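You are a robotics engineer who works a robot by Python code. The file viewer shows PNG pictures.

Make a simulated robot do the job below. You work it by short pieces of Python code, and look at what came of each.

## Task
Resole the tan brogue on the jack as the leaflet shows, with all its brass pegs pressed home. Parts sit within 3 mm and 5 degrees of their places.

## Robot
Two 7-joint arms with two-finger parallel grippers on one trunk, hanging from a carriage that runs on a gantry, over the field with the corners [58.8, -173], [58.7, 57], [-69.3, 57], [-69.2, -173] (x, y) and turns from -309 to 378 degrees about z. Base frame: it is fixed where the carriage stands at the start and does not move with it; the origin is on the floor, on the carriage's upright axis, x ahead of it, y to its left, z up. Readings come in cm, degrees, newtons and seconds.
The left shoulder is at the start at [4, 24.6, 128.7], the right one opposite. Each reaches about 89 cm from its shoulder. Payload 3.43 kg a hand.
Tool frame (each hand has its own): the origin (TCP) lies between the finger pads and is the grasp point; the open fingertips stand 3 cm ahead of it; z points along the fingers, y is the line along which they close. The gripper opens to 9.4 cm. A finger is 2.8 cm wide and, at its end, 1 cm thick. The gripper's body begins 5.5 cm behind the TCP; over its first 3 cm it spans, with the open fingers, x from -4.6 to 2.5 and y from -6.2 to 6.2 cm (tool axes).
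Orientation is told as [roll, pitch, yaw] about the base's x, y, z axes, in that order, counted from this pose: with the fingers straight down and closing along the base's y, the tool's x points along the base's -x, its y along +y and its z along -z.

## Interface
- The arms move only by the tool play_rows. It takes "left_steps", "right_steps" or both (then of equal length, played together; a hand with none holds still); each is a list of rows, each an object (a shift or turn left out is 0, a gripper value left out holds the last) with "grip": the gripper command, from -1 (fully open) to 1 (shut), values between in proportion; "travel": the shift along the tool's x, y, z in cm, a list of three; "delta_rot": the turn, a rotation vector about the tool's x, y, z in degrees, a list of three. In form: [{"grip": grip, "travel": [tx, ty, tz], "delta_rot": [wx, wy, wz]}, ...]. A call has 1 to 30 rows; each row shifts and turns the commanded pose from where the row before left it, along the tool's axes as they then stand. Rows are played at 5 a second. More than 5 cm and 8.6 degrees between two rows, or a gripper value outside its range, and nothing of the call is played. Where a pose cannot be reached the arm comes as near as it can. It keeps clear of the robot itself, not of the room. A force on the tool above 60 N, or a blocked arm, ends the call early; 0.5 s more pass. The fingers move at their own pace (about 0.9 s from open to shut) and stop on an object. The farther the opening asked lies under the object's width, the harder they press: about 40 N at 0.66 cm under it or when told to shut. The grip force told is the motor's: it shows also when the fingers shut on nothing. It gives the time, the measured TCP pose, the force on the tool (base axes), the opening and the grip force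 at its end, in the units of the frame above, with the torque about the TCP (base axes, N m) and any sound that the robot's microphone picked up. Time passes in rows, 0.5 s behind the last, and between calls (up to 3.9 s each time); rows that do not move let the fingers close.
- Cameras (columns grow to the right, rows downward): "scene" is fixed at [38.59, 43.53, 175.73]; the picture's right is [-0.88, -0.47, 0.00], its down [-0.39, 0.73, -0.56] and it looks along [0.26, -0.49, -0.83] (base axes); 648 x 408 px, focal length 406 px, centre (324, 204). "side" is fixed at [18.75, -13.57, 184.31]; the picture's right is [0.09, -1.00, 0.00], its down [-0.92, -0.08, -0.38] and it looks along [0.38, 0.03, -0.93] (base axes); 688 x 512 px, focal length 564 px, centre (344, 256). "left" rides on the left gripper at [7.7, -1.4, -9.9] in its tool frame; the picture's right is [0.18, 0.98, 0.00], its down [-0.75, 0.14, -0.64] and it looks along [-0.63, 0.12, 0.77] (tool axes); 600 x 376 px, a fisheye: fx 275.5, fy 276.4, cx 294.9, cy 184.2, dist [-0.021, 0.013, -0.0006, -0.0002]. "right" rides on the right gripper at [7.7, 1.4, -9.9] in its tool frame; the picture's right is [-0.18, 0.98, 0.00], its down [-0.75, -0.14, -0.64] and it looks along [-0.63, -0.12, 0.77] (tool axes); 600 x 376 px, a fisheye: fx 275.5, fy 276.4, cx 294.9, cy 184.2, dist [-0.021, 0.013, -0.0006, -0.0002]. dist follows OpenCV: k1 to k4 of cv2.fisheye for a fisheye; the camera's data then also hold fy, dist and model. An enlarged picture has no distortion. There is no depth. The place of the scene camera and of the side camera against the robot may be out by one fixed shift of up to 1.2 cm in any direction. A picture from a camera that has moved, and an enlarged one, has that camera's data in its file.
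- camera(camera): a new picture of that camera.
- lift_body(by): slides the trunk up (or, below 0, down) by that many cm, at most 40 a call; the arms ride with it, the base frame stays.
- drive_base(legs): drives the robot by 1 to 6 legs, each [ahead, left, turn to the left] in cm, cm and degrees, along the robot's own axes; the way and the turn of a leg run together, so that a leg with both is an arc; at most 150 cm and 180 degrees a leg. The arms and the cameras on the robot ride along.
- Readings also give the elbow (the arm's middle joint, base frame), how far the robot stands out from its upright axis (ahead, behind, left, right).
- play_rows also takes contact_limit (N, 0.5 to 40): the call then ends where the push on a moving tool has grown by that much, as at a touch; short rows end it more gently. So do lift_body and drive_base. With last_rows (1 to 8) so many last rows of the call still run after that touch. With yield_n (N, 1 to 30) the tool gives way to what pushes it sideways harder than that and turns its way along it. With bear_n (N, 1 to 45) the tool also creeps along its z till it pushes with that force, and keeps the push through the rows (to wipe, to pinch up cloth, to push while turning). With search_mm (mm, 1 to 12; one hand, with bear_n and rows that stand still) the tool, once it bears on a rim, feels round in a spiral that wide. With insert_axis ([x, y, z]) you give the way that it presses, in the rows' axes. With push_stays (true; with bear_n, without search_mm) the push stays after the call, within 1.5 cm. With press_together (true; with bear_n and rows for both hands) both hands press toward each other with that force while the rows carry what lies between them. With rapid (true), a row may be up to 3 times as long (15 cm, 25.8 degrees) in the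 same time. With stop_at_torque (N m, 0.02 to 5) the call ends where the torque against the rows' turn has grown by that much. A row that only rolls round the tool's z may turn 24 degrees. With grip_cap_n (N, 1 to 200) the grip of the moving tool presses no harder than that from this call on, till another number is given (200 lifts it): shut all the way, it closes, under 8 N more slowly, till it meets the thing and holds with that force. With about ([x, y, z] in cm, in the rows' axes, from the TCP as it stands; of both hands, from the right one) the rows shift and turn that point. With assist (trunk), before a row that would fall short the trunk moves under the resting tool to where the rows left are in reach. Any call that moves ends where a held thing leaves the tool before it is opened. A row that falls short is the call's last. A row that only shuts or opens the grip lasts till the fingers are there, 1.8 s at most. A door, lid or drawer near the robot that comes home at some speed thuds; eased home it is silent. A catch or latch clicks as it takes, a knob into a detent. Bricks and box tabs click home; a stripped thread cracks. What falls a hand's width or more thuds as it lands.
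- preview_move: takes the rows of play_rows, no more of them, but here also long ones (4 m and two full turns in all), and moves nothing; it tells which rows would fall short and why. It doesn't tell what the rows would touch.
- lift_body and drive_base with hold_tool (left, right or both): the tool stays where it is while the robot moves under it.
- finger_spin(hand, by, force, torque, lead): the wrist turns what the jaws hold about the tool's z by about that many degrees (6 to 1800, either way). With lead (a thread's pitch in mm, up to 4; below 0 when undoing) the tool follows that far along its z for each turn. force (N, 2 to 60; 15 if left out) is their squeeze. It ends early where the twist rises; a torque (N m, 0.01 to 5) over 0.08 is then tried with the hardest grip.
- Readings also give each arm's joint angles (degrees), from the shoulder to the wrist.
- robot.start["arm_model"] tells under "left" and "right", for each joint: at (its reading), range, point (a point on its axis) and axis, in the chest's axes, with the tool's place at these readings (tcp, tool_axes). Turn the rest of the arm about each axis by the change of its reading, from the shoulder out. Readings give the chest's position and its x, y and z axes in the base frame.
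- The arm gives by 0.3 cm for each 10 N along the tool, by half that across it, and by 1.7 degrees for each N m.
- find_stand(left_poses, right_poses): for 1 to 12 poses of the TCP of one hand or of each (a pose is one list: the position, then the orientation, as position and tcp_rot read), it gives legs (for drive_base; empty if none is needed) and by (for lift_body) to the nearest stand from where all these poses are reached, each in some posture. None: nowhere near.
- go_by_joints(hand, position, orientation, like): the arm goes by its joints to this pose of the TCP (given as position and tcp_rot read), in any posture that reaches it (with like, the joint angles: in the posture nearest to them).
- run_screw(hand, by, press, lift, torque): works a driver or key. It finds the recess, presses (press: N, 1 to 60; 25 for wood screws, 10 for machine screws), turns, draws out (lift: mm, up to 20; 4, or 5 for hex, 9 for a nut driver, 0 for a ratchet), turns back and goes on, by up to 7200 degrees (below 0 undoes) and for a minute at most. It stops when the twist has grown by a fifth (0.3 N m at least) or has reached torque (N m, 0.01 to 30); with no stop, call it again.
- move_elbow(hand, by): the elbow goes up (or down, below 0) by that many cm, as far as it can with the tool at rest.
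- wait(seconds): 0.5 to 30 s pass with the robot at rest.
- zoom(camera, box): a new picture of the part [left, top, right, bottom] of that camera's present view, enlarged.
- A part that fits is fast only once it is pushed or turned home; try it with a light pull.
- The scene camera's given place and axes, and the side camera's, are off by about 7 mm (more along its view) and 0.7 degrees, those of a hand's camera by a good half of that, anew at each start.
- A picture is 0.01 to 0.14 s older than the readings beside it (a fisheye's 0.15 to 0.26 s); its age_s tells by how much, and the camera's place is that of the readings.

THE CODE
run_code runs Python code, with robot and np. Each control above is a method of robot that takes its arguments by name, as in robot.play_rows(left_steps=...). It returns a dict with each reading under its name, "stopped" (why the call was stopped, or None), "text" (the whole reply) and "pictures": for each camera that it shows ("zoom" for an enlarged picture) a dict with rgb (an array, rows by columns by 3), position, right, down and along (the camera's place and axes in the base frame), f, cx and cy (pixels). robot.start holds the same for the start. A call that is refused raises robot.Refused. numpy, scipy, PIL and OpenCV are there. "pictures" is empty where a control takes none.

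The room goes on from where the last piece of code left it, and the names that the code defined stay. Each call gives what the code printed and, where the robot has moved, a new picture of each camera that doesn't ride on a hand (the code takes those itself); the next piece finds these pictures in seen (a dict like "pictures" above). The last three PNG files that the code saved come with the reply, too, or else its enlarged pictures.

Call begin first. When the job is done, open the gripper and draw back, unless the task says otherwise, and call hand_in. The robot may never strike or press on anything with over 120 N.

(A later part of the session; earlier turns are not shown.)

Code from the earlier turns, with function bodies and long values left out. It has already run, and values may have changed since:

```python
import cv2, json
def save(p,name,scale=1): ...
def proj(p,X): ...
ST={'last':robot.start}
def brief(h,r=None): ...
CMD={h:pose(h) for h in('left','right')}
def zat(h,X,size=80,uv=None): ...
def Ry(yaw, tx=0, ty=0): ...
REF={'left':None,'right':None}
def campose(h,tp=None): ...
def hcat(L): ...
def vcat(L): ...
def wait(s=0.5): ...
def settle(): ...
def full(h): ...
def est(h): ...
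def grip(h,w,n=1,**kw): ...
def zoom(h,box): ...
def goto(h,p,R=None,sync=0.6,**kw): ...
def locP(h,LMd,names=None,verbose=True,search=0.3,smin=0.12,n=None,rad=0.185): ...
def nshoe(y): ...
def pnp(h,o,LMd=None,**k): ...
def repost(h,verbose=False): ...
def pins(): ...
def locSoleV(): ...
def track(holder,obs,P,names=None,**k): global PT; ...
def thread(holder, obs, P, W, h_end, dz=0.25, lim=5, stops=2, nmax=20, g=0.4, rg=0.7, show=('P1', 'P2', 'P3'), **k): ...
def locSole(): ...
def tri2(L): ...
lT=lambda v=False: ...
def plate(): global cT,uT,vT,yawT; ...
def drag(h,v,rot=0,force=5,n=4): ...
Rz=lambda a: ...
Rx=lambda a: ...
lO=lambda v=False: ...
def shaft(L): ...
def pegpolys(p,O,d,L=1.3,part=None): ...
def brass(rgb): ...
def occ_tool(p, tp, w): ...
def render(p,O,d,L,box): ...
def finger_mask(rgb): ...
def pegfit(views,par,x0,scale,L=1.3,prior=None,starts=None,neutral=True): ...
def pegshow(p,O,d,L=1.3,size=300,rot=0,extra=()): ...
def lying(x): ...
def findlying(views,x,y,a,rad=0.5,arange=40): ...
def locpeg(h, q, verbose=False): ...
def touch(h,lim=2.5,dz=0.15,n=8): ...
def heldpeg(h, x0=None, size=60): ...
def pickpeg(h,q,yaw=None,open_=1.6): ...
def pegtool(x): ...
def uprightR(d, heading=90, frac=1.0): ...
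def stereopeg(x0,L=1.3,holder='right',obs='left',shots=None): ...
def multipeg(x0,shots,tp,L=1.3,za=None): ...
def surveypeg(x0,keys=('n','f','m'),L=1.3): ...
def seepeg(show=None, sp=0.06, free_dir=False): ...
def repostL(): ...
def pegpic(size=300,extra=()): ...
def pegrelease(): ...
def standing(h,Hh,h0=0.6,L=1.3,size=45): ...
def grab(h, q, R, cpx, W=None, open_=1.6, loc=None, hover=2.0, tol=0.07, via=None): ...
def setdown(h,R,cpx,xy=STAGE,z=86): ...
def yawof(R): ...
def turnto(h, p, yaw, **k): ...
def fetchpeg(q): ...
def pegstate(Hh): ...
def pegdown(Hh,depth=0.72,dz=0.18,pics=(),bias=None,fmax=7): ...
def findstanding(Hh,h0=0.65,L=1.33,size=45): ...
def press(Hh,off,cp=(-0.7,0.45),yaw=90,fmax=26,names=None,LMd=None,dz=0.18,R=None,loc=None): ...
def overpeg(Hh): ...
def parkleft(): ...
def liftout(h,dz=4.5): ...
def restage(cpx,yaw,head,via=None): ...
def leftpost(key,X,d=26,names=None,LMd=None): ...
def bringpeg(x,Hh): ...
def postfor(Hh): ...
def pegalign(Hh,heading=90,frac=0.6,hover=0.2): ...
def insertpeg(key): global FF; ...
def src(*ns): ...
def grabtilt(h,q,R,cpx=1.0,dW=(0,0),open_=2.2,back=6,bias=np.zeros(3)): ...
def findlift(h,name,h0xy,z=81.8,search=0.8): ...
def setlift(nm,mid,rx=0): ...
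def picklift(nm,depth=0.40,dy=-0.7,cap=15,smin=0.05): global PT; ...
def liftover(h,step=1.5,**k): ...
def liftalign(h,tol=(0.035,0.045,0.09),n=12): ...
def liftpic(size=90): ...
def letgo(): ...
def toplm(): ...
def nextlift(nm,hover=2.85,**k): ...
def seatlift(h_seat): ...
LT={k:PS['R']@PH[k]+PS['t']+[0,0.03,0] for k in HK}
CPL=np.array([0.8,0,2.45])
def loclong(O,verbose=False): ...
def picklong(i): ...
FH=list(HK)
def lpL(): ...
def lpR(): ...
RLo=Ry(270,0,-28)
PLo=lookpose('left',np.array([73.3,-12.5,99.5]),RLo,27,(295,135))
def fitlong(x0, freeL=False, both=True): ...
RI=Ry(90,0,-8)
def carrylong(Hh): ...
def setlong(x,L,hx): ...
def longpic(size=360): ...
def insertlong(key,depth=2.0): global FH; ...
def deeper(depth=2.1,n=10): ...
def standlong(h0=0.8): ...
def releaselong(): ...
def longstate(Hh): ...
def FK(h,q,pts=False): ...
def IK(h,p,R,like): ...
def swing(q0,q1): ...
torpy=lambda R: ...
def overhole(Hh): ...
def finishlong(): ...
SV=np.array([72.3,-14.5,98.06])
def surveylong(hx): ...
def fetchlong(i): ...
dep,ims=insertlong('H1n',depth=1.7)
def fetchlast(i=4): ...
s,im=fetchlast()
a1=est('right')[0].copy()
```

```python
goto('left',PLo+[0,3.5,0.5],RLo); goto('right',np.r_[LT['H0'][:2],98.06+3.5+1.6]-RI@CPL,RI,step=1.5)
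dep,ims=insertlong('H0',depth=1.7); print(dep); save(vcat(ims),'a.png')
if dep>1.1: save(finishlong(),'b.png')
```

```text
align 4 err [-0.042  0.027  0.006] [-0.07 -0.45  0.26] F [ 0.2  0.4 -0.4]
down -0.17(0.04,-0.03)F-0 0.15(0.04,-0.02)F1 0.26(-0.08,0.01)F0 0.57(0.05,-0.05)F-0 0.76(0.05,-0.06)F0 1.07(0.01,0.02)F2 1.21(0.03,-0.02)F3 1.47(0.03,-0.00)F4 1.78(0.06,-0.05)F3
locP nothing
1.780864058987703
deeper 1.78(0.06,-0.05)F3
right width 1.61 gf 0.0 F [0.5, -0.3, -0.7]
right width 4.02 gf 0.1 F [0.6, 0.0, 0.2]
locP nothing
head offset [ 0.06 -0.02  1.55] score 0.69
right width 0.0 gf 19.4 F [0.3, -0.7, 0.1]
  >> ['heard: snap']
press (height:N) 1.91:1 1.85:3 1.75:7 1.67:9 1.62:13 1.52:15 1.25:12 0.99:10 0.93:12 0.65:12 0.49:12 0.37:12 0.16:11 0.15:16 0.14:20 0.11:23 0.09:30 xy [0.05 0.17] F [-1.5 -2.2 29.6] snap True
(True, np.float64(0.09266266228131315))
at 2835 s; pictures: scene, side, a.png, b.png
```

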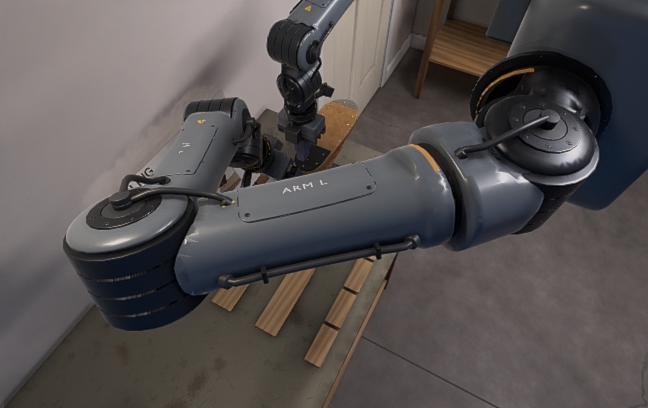

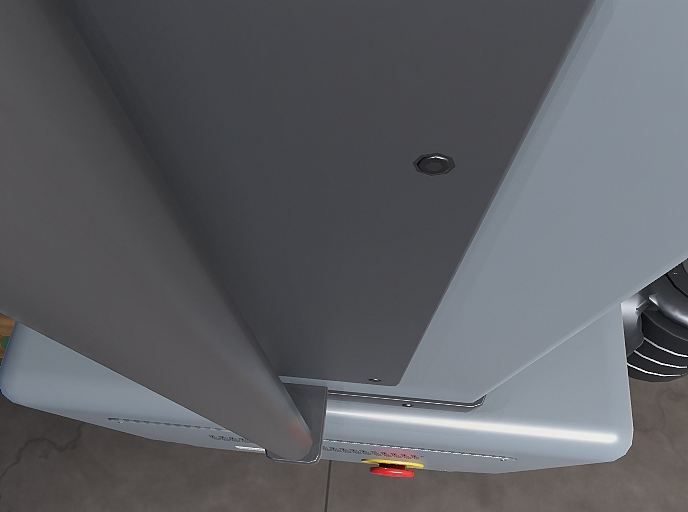

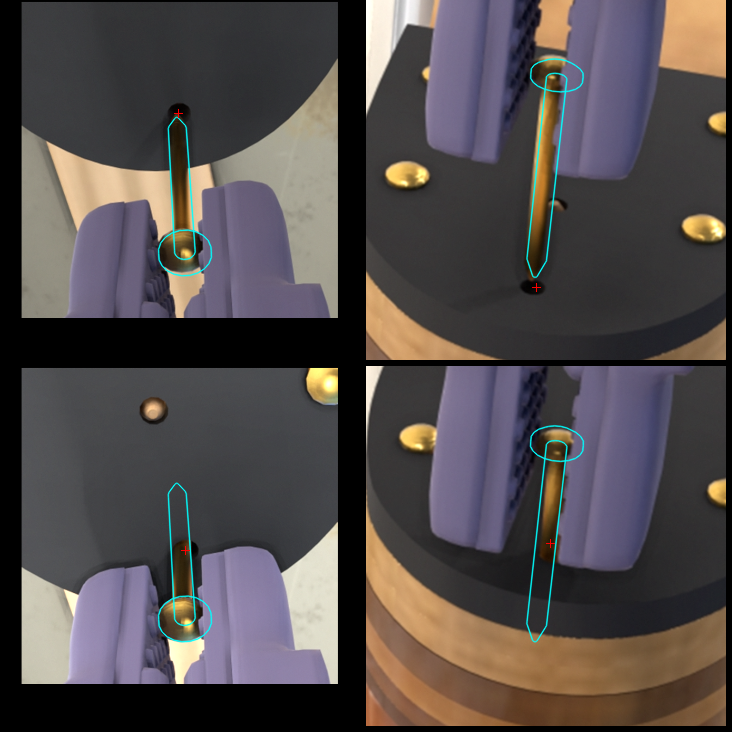

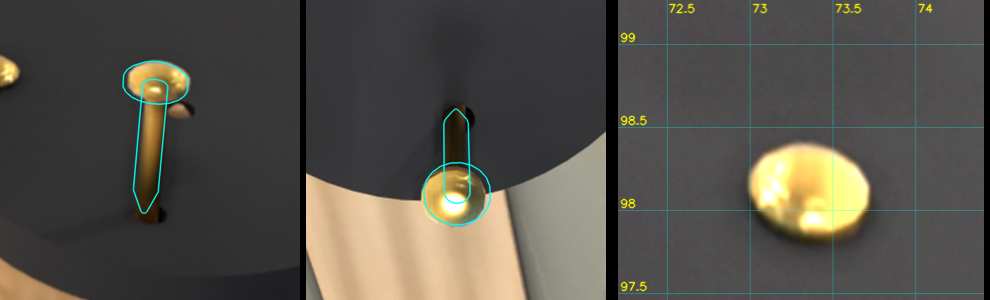

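```python
goto('right',CMD['right'][0]+[0,-2,3]); goto('right',[68,-30,110],RI); grip('right',9.4,n=3,grip_cap_n=200)
Rt=Ry(90,0,-45); goto('right',[73.3,-46,106],Ry(90,0,-25)); goto('right',[73.3,-46,101.5],Rt,contact_limit=4); settle(); REF['right']=None
za=zat('right',np.array([73.5,-30,97.8]),150)
Rh=Ry(270,0,-45); goto('left',[72.5,2,106],Ry(270,0,-35)); goto('left',[72.5,1,99.5],Rh,contact_limit=4); settle(); REF['left']=None
zb=zat('left',np.array([73.3,-11,97]),120)
save(hcat([za['rgb'][::-1,::-1],zb['rgb'][::-1,::-1]]),'a.png'); print(campose('right')[0],campose('left')[0])
zc=zat('left',np.array([73.3,-12,98]),70); save(zc['rgb'][::-1,::-1],'b.png',1.6)
```

```text
right width 9.42 gf 0.0 F [-0.4, -0.3, -0.5]
[ 72.257 -58.563 103.178] [ 71.351  14.033 101.018]
at 2850 s; pictures: scene, side, a.png, b.png
```

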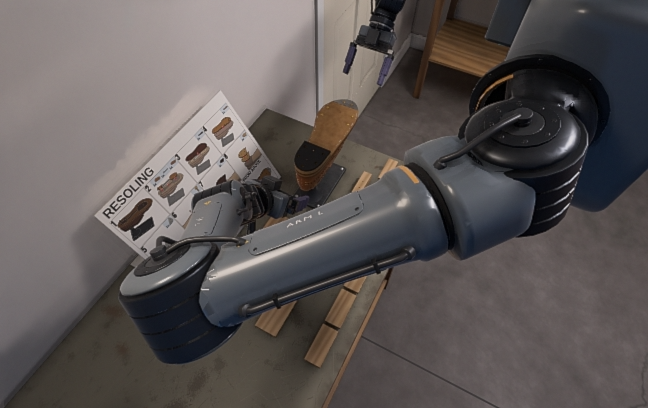

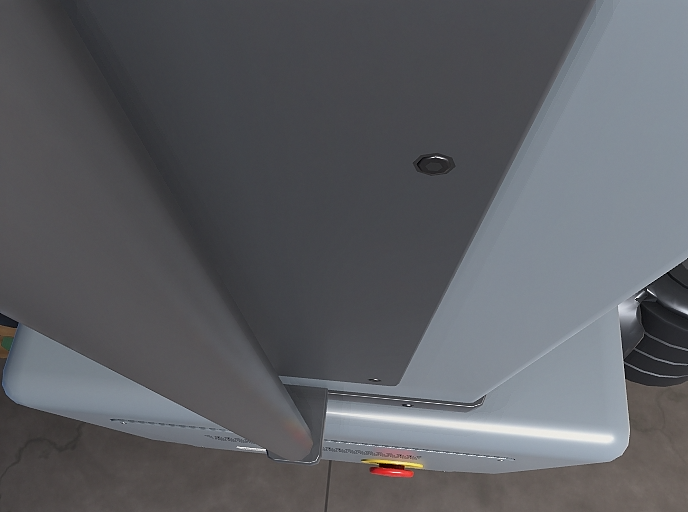

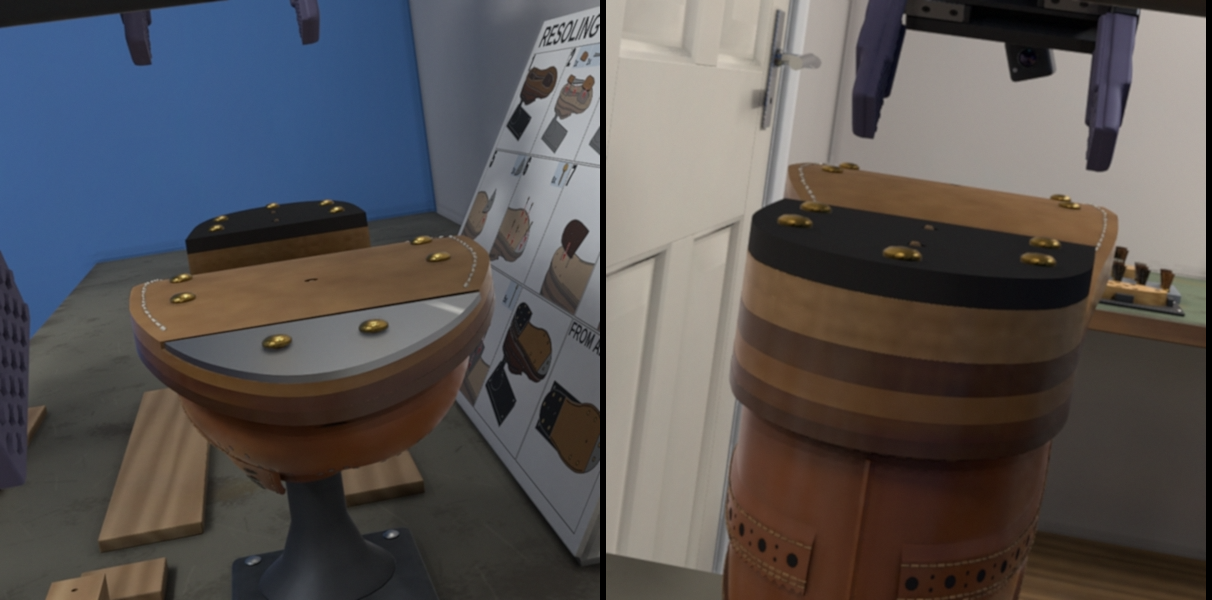

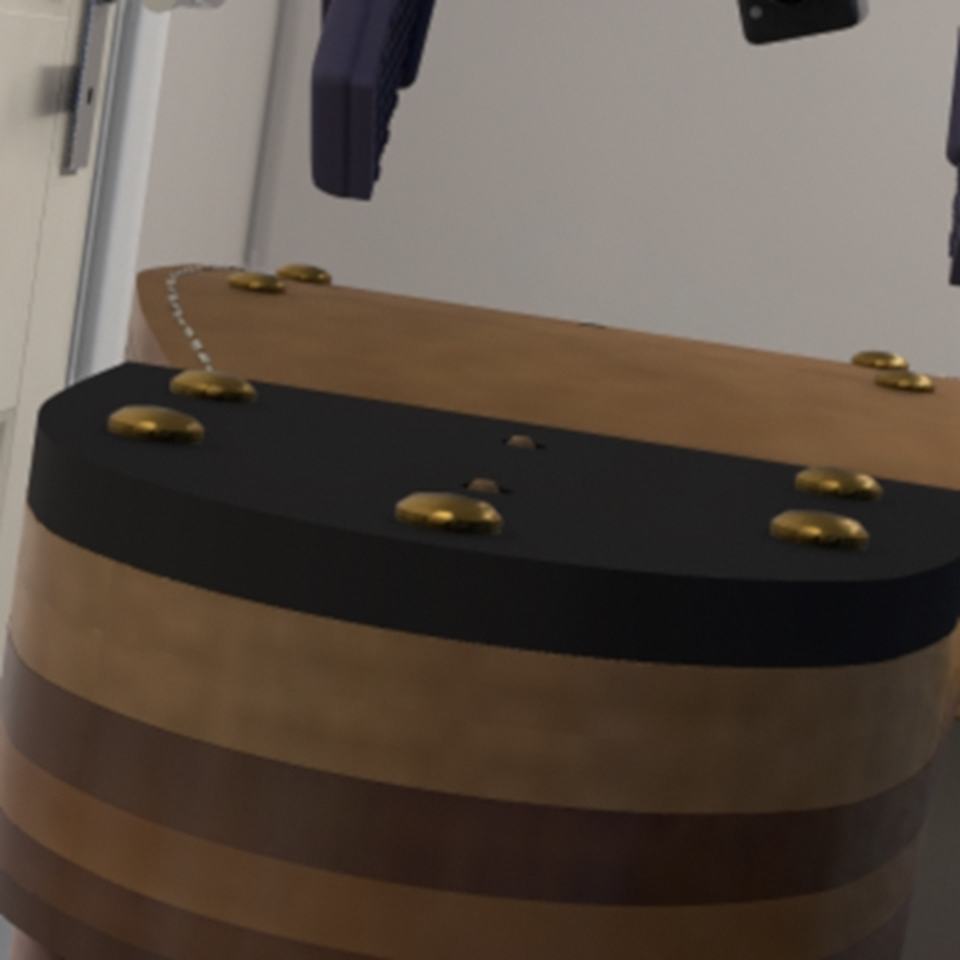

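```python
goto('left',[71,6,110],Ry(270,0,-20)); goto('left',[64,18,114],Ry(270))
goto('right',[72,-46,110],Ry(90,0,-20)); goto('right',[66,-27,112],Ry(80)); settle(); REF['right']=None
za=zat('right',np.array([73.3,-22,97]),230); fa=full('right')
goto('right',[60,-42,112],Ry(90)); grip('left',9.4,n=2,grip_cap_n=200)
goto('left',[60,24,112],Ry(270)); settle(); wait(2)
save(hcat([za['rgb'],cv2.resize(fa['rgb'],(957,600))]),'a.png')
z=zoom('scene',[85,80,295,300]); save(z,'b.png',1.6); brief('left'); brief('right')
```

```text
left width 9.39 gf 0.1 F [0.1, 0.0, -1.4]
Traceback (most recent call last):
  File "code23", line 18, in zoom
    settle(); return _zoom0(h,box)
                     ~~~~~~^^^^^^^
  File "code14", line 17, in zoom
    d=mkcam(*campose(h),{k:z[k] for k in('f','cx','cy')}); d['rgb']=np.array(z['rgb']); d['raw']={k:z[k] for k in('position','right','down','along')}; d['tp']=pose(h); d['h']=h
             ~~~~~~~^^^
  File "code19", line 13, in campose
    t,R=tp if tp is not None else est(h); c,Rc=HE[h]; return t+R@c,R@Rc
                                  ~~~^^^
  File "code25", line 10, in est
    if REF[h] is not None and REF[h][0] is ST['last']: return REF[h][1]
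       ~~~^^^
KeyError: 'scene'
at 2867 s; pictures: scene, side, a.png
```

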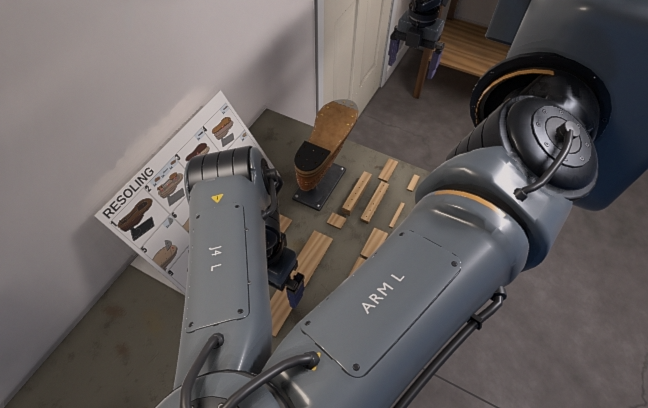

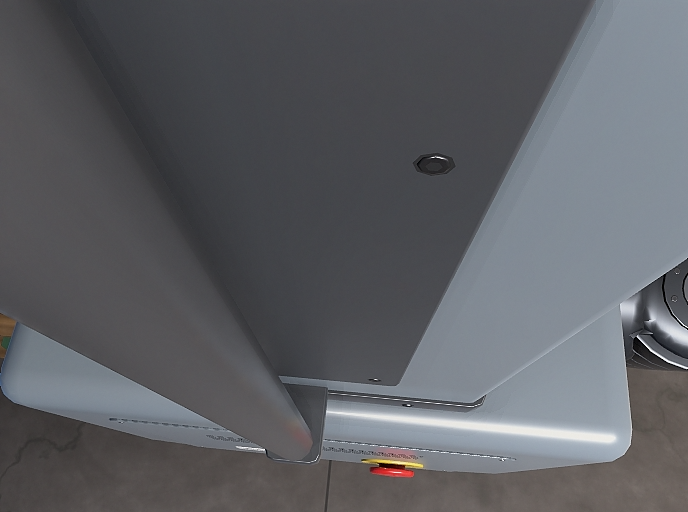

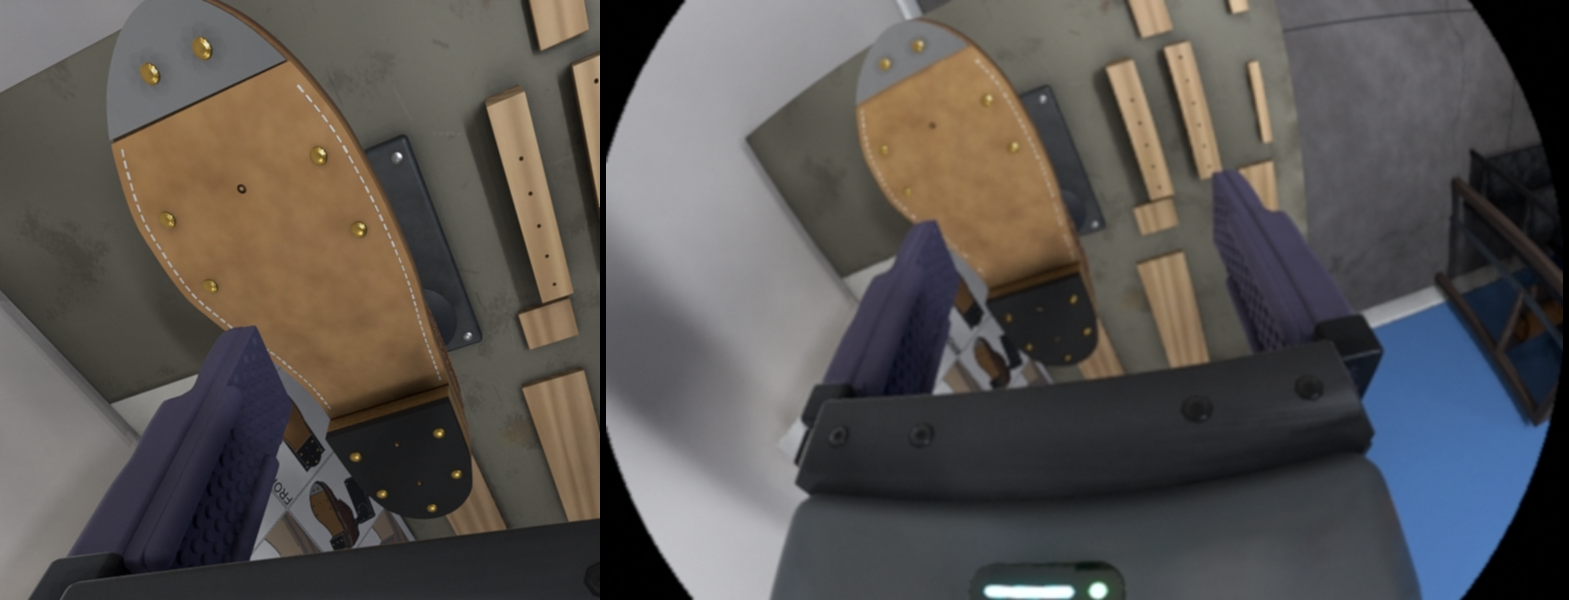

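```python
settle(); REF['left']=None
f=full('left'); save(f,'a.png')
u=proj(f,np.array([[89,4,88.],[87,-8,84],[87,8,84]])); print(u)
z1=zat('left',np.array([88,1,85.]),170); z2=zat('left',np.array([90,16,88.]),200)
save(hcat([np.rot90(z1['rgb'],1),np.rot90(z2['rgb'],1)]),'b.png',1.3); brief('left'); brief('right')
```

```text
[[425.272 202.023]
 [386.694 227.197]
 [419.283 170.608]]
left pos [60.18, 23.97, 112.02] rot [0.0, 0.1, -90.0] F [0.5, -0.2, 0.5] T [0.0, -0.01, 0.02] w 9.39 gf 0.1 q [109.5, 78.4, -126.1, 136.5, -75.4, -9.6, 55.7] stop None
right pos [59.83, -42.02, 111.88] rot [0.2, -0.2, 89.7] F [0.0, 0.8, 0.1] T [0.01, 0.01, 0.0] w 9.42 gf 0.0 q [102.7, 71.2, -119.8, 139.1, -75.0, -10.3, 65.6] stop None
at 2867 s; pictures: a.png, b.png
```

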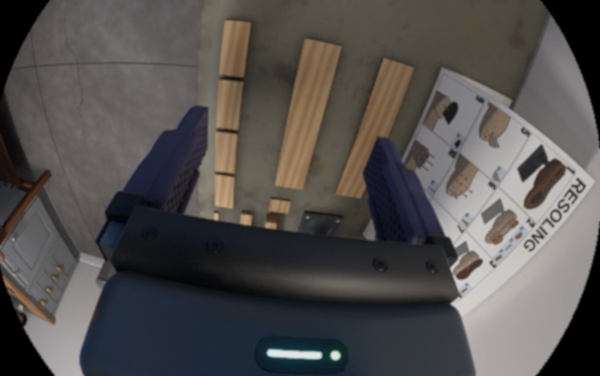

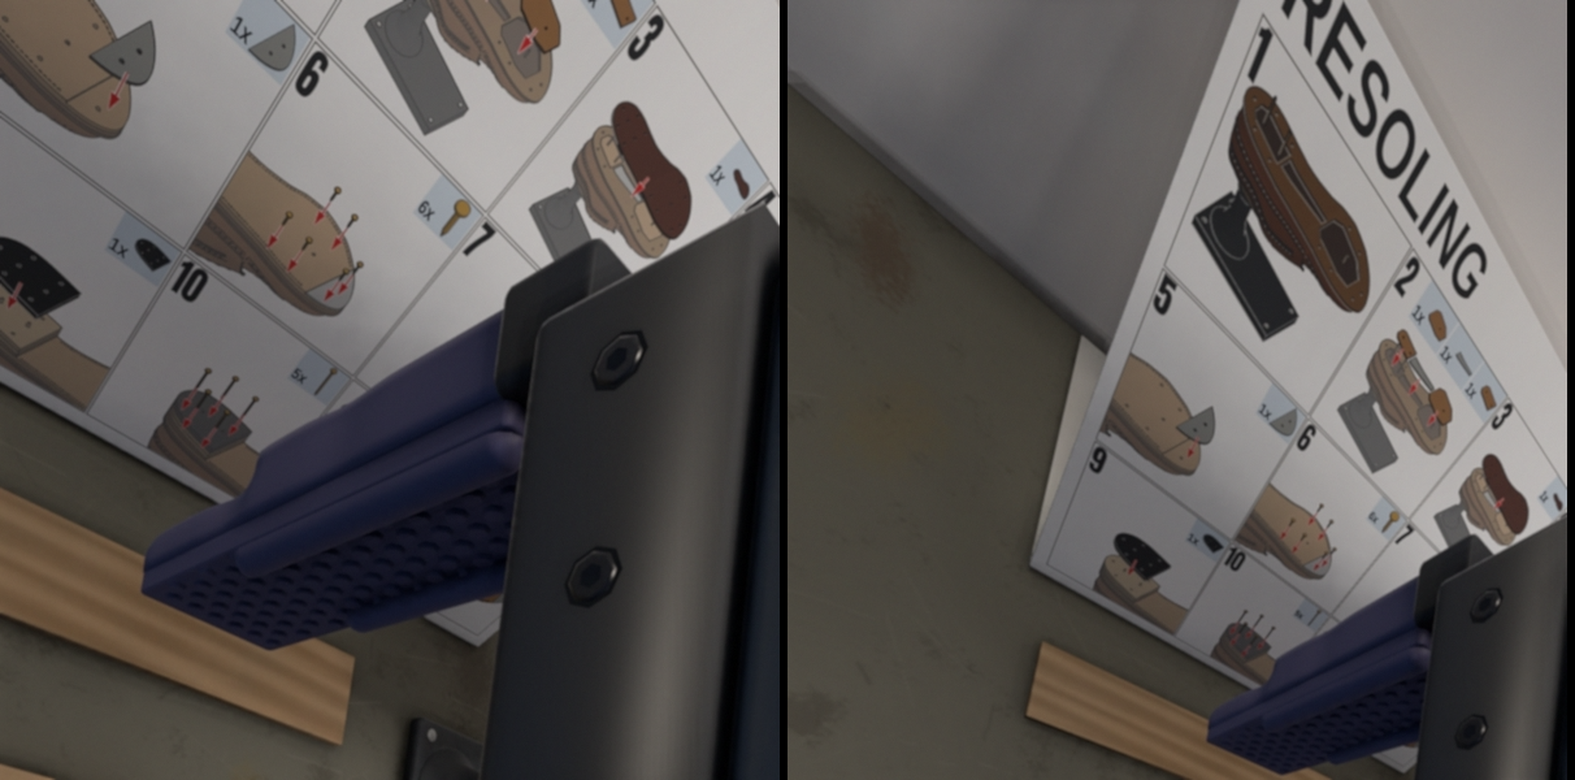

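Request:
hand_in()

```text
Handed in.
```

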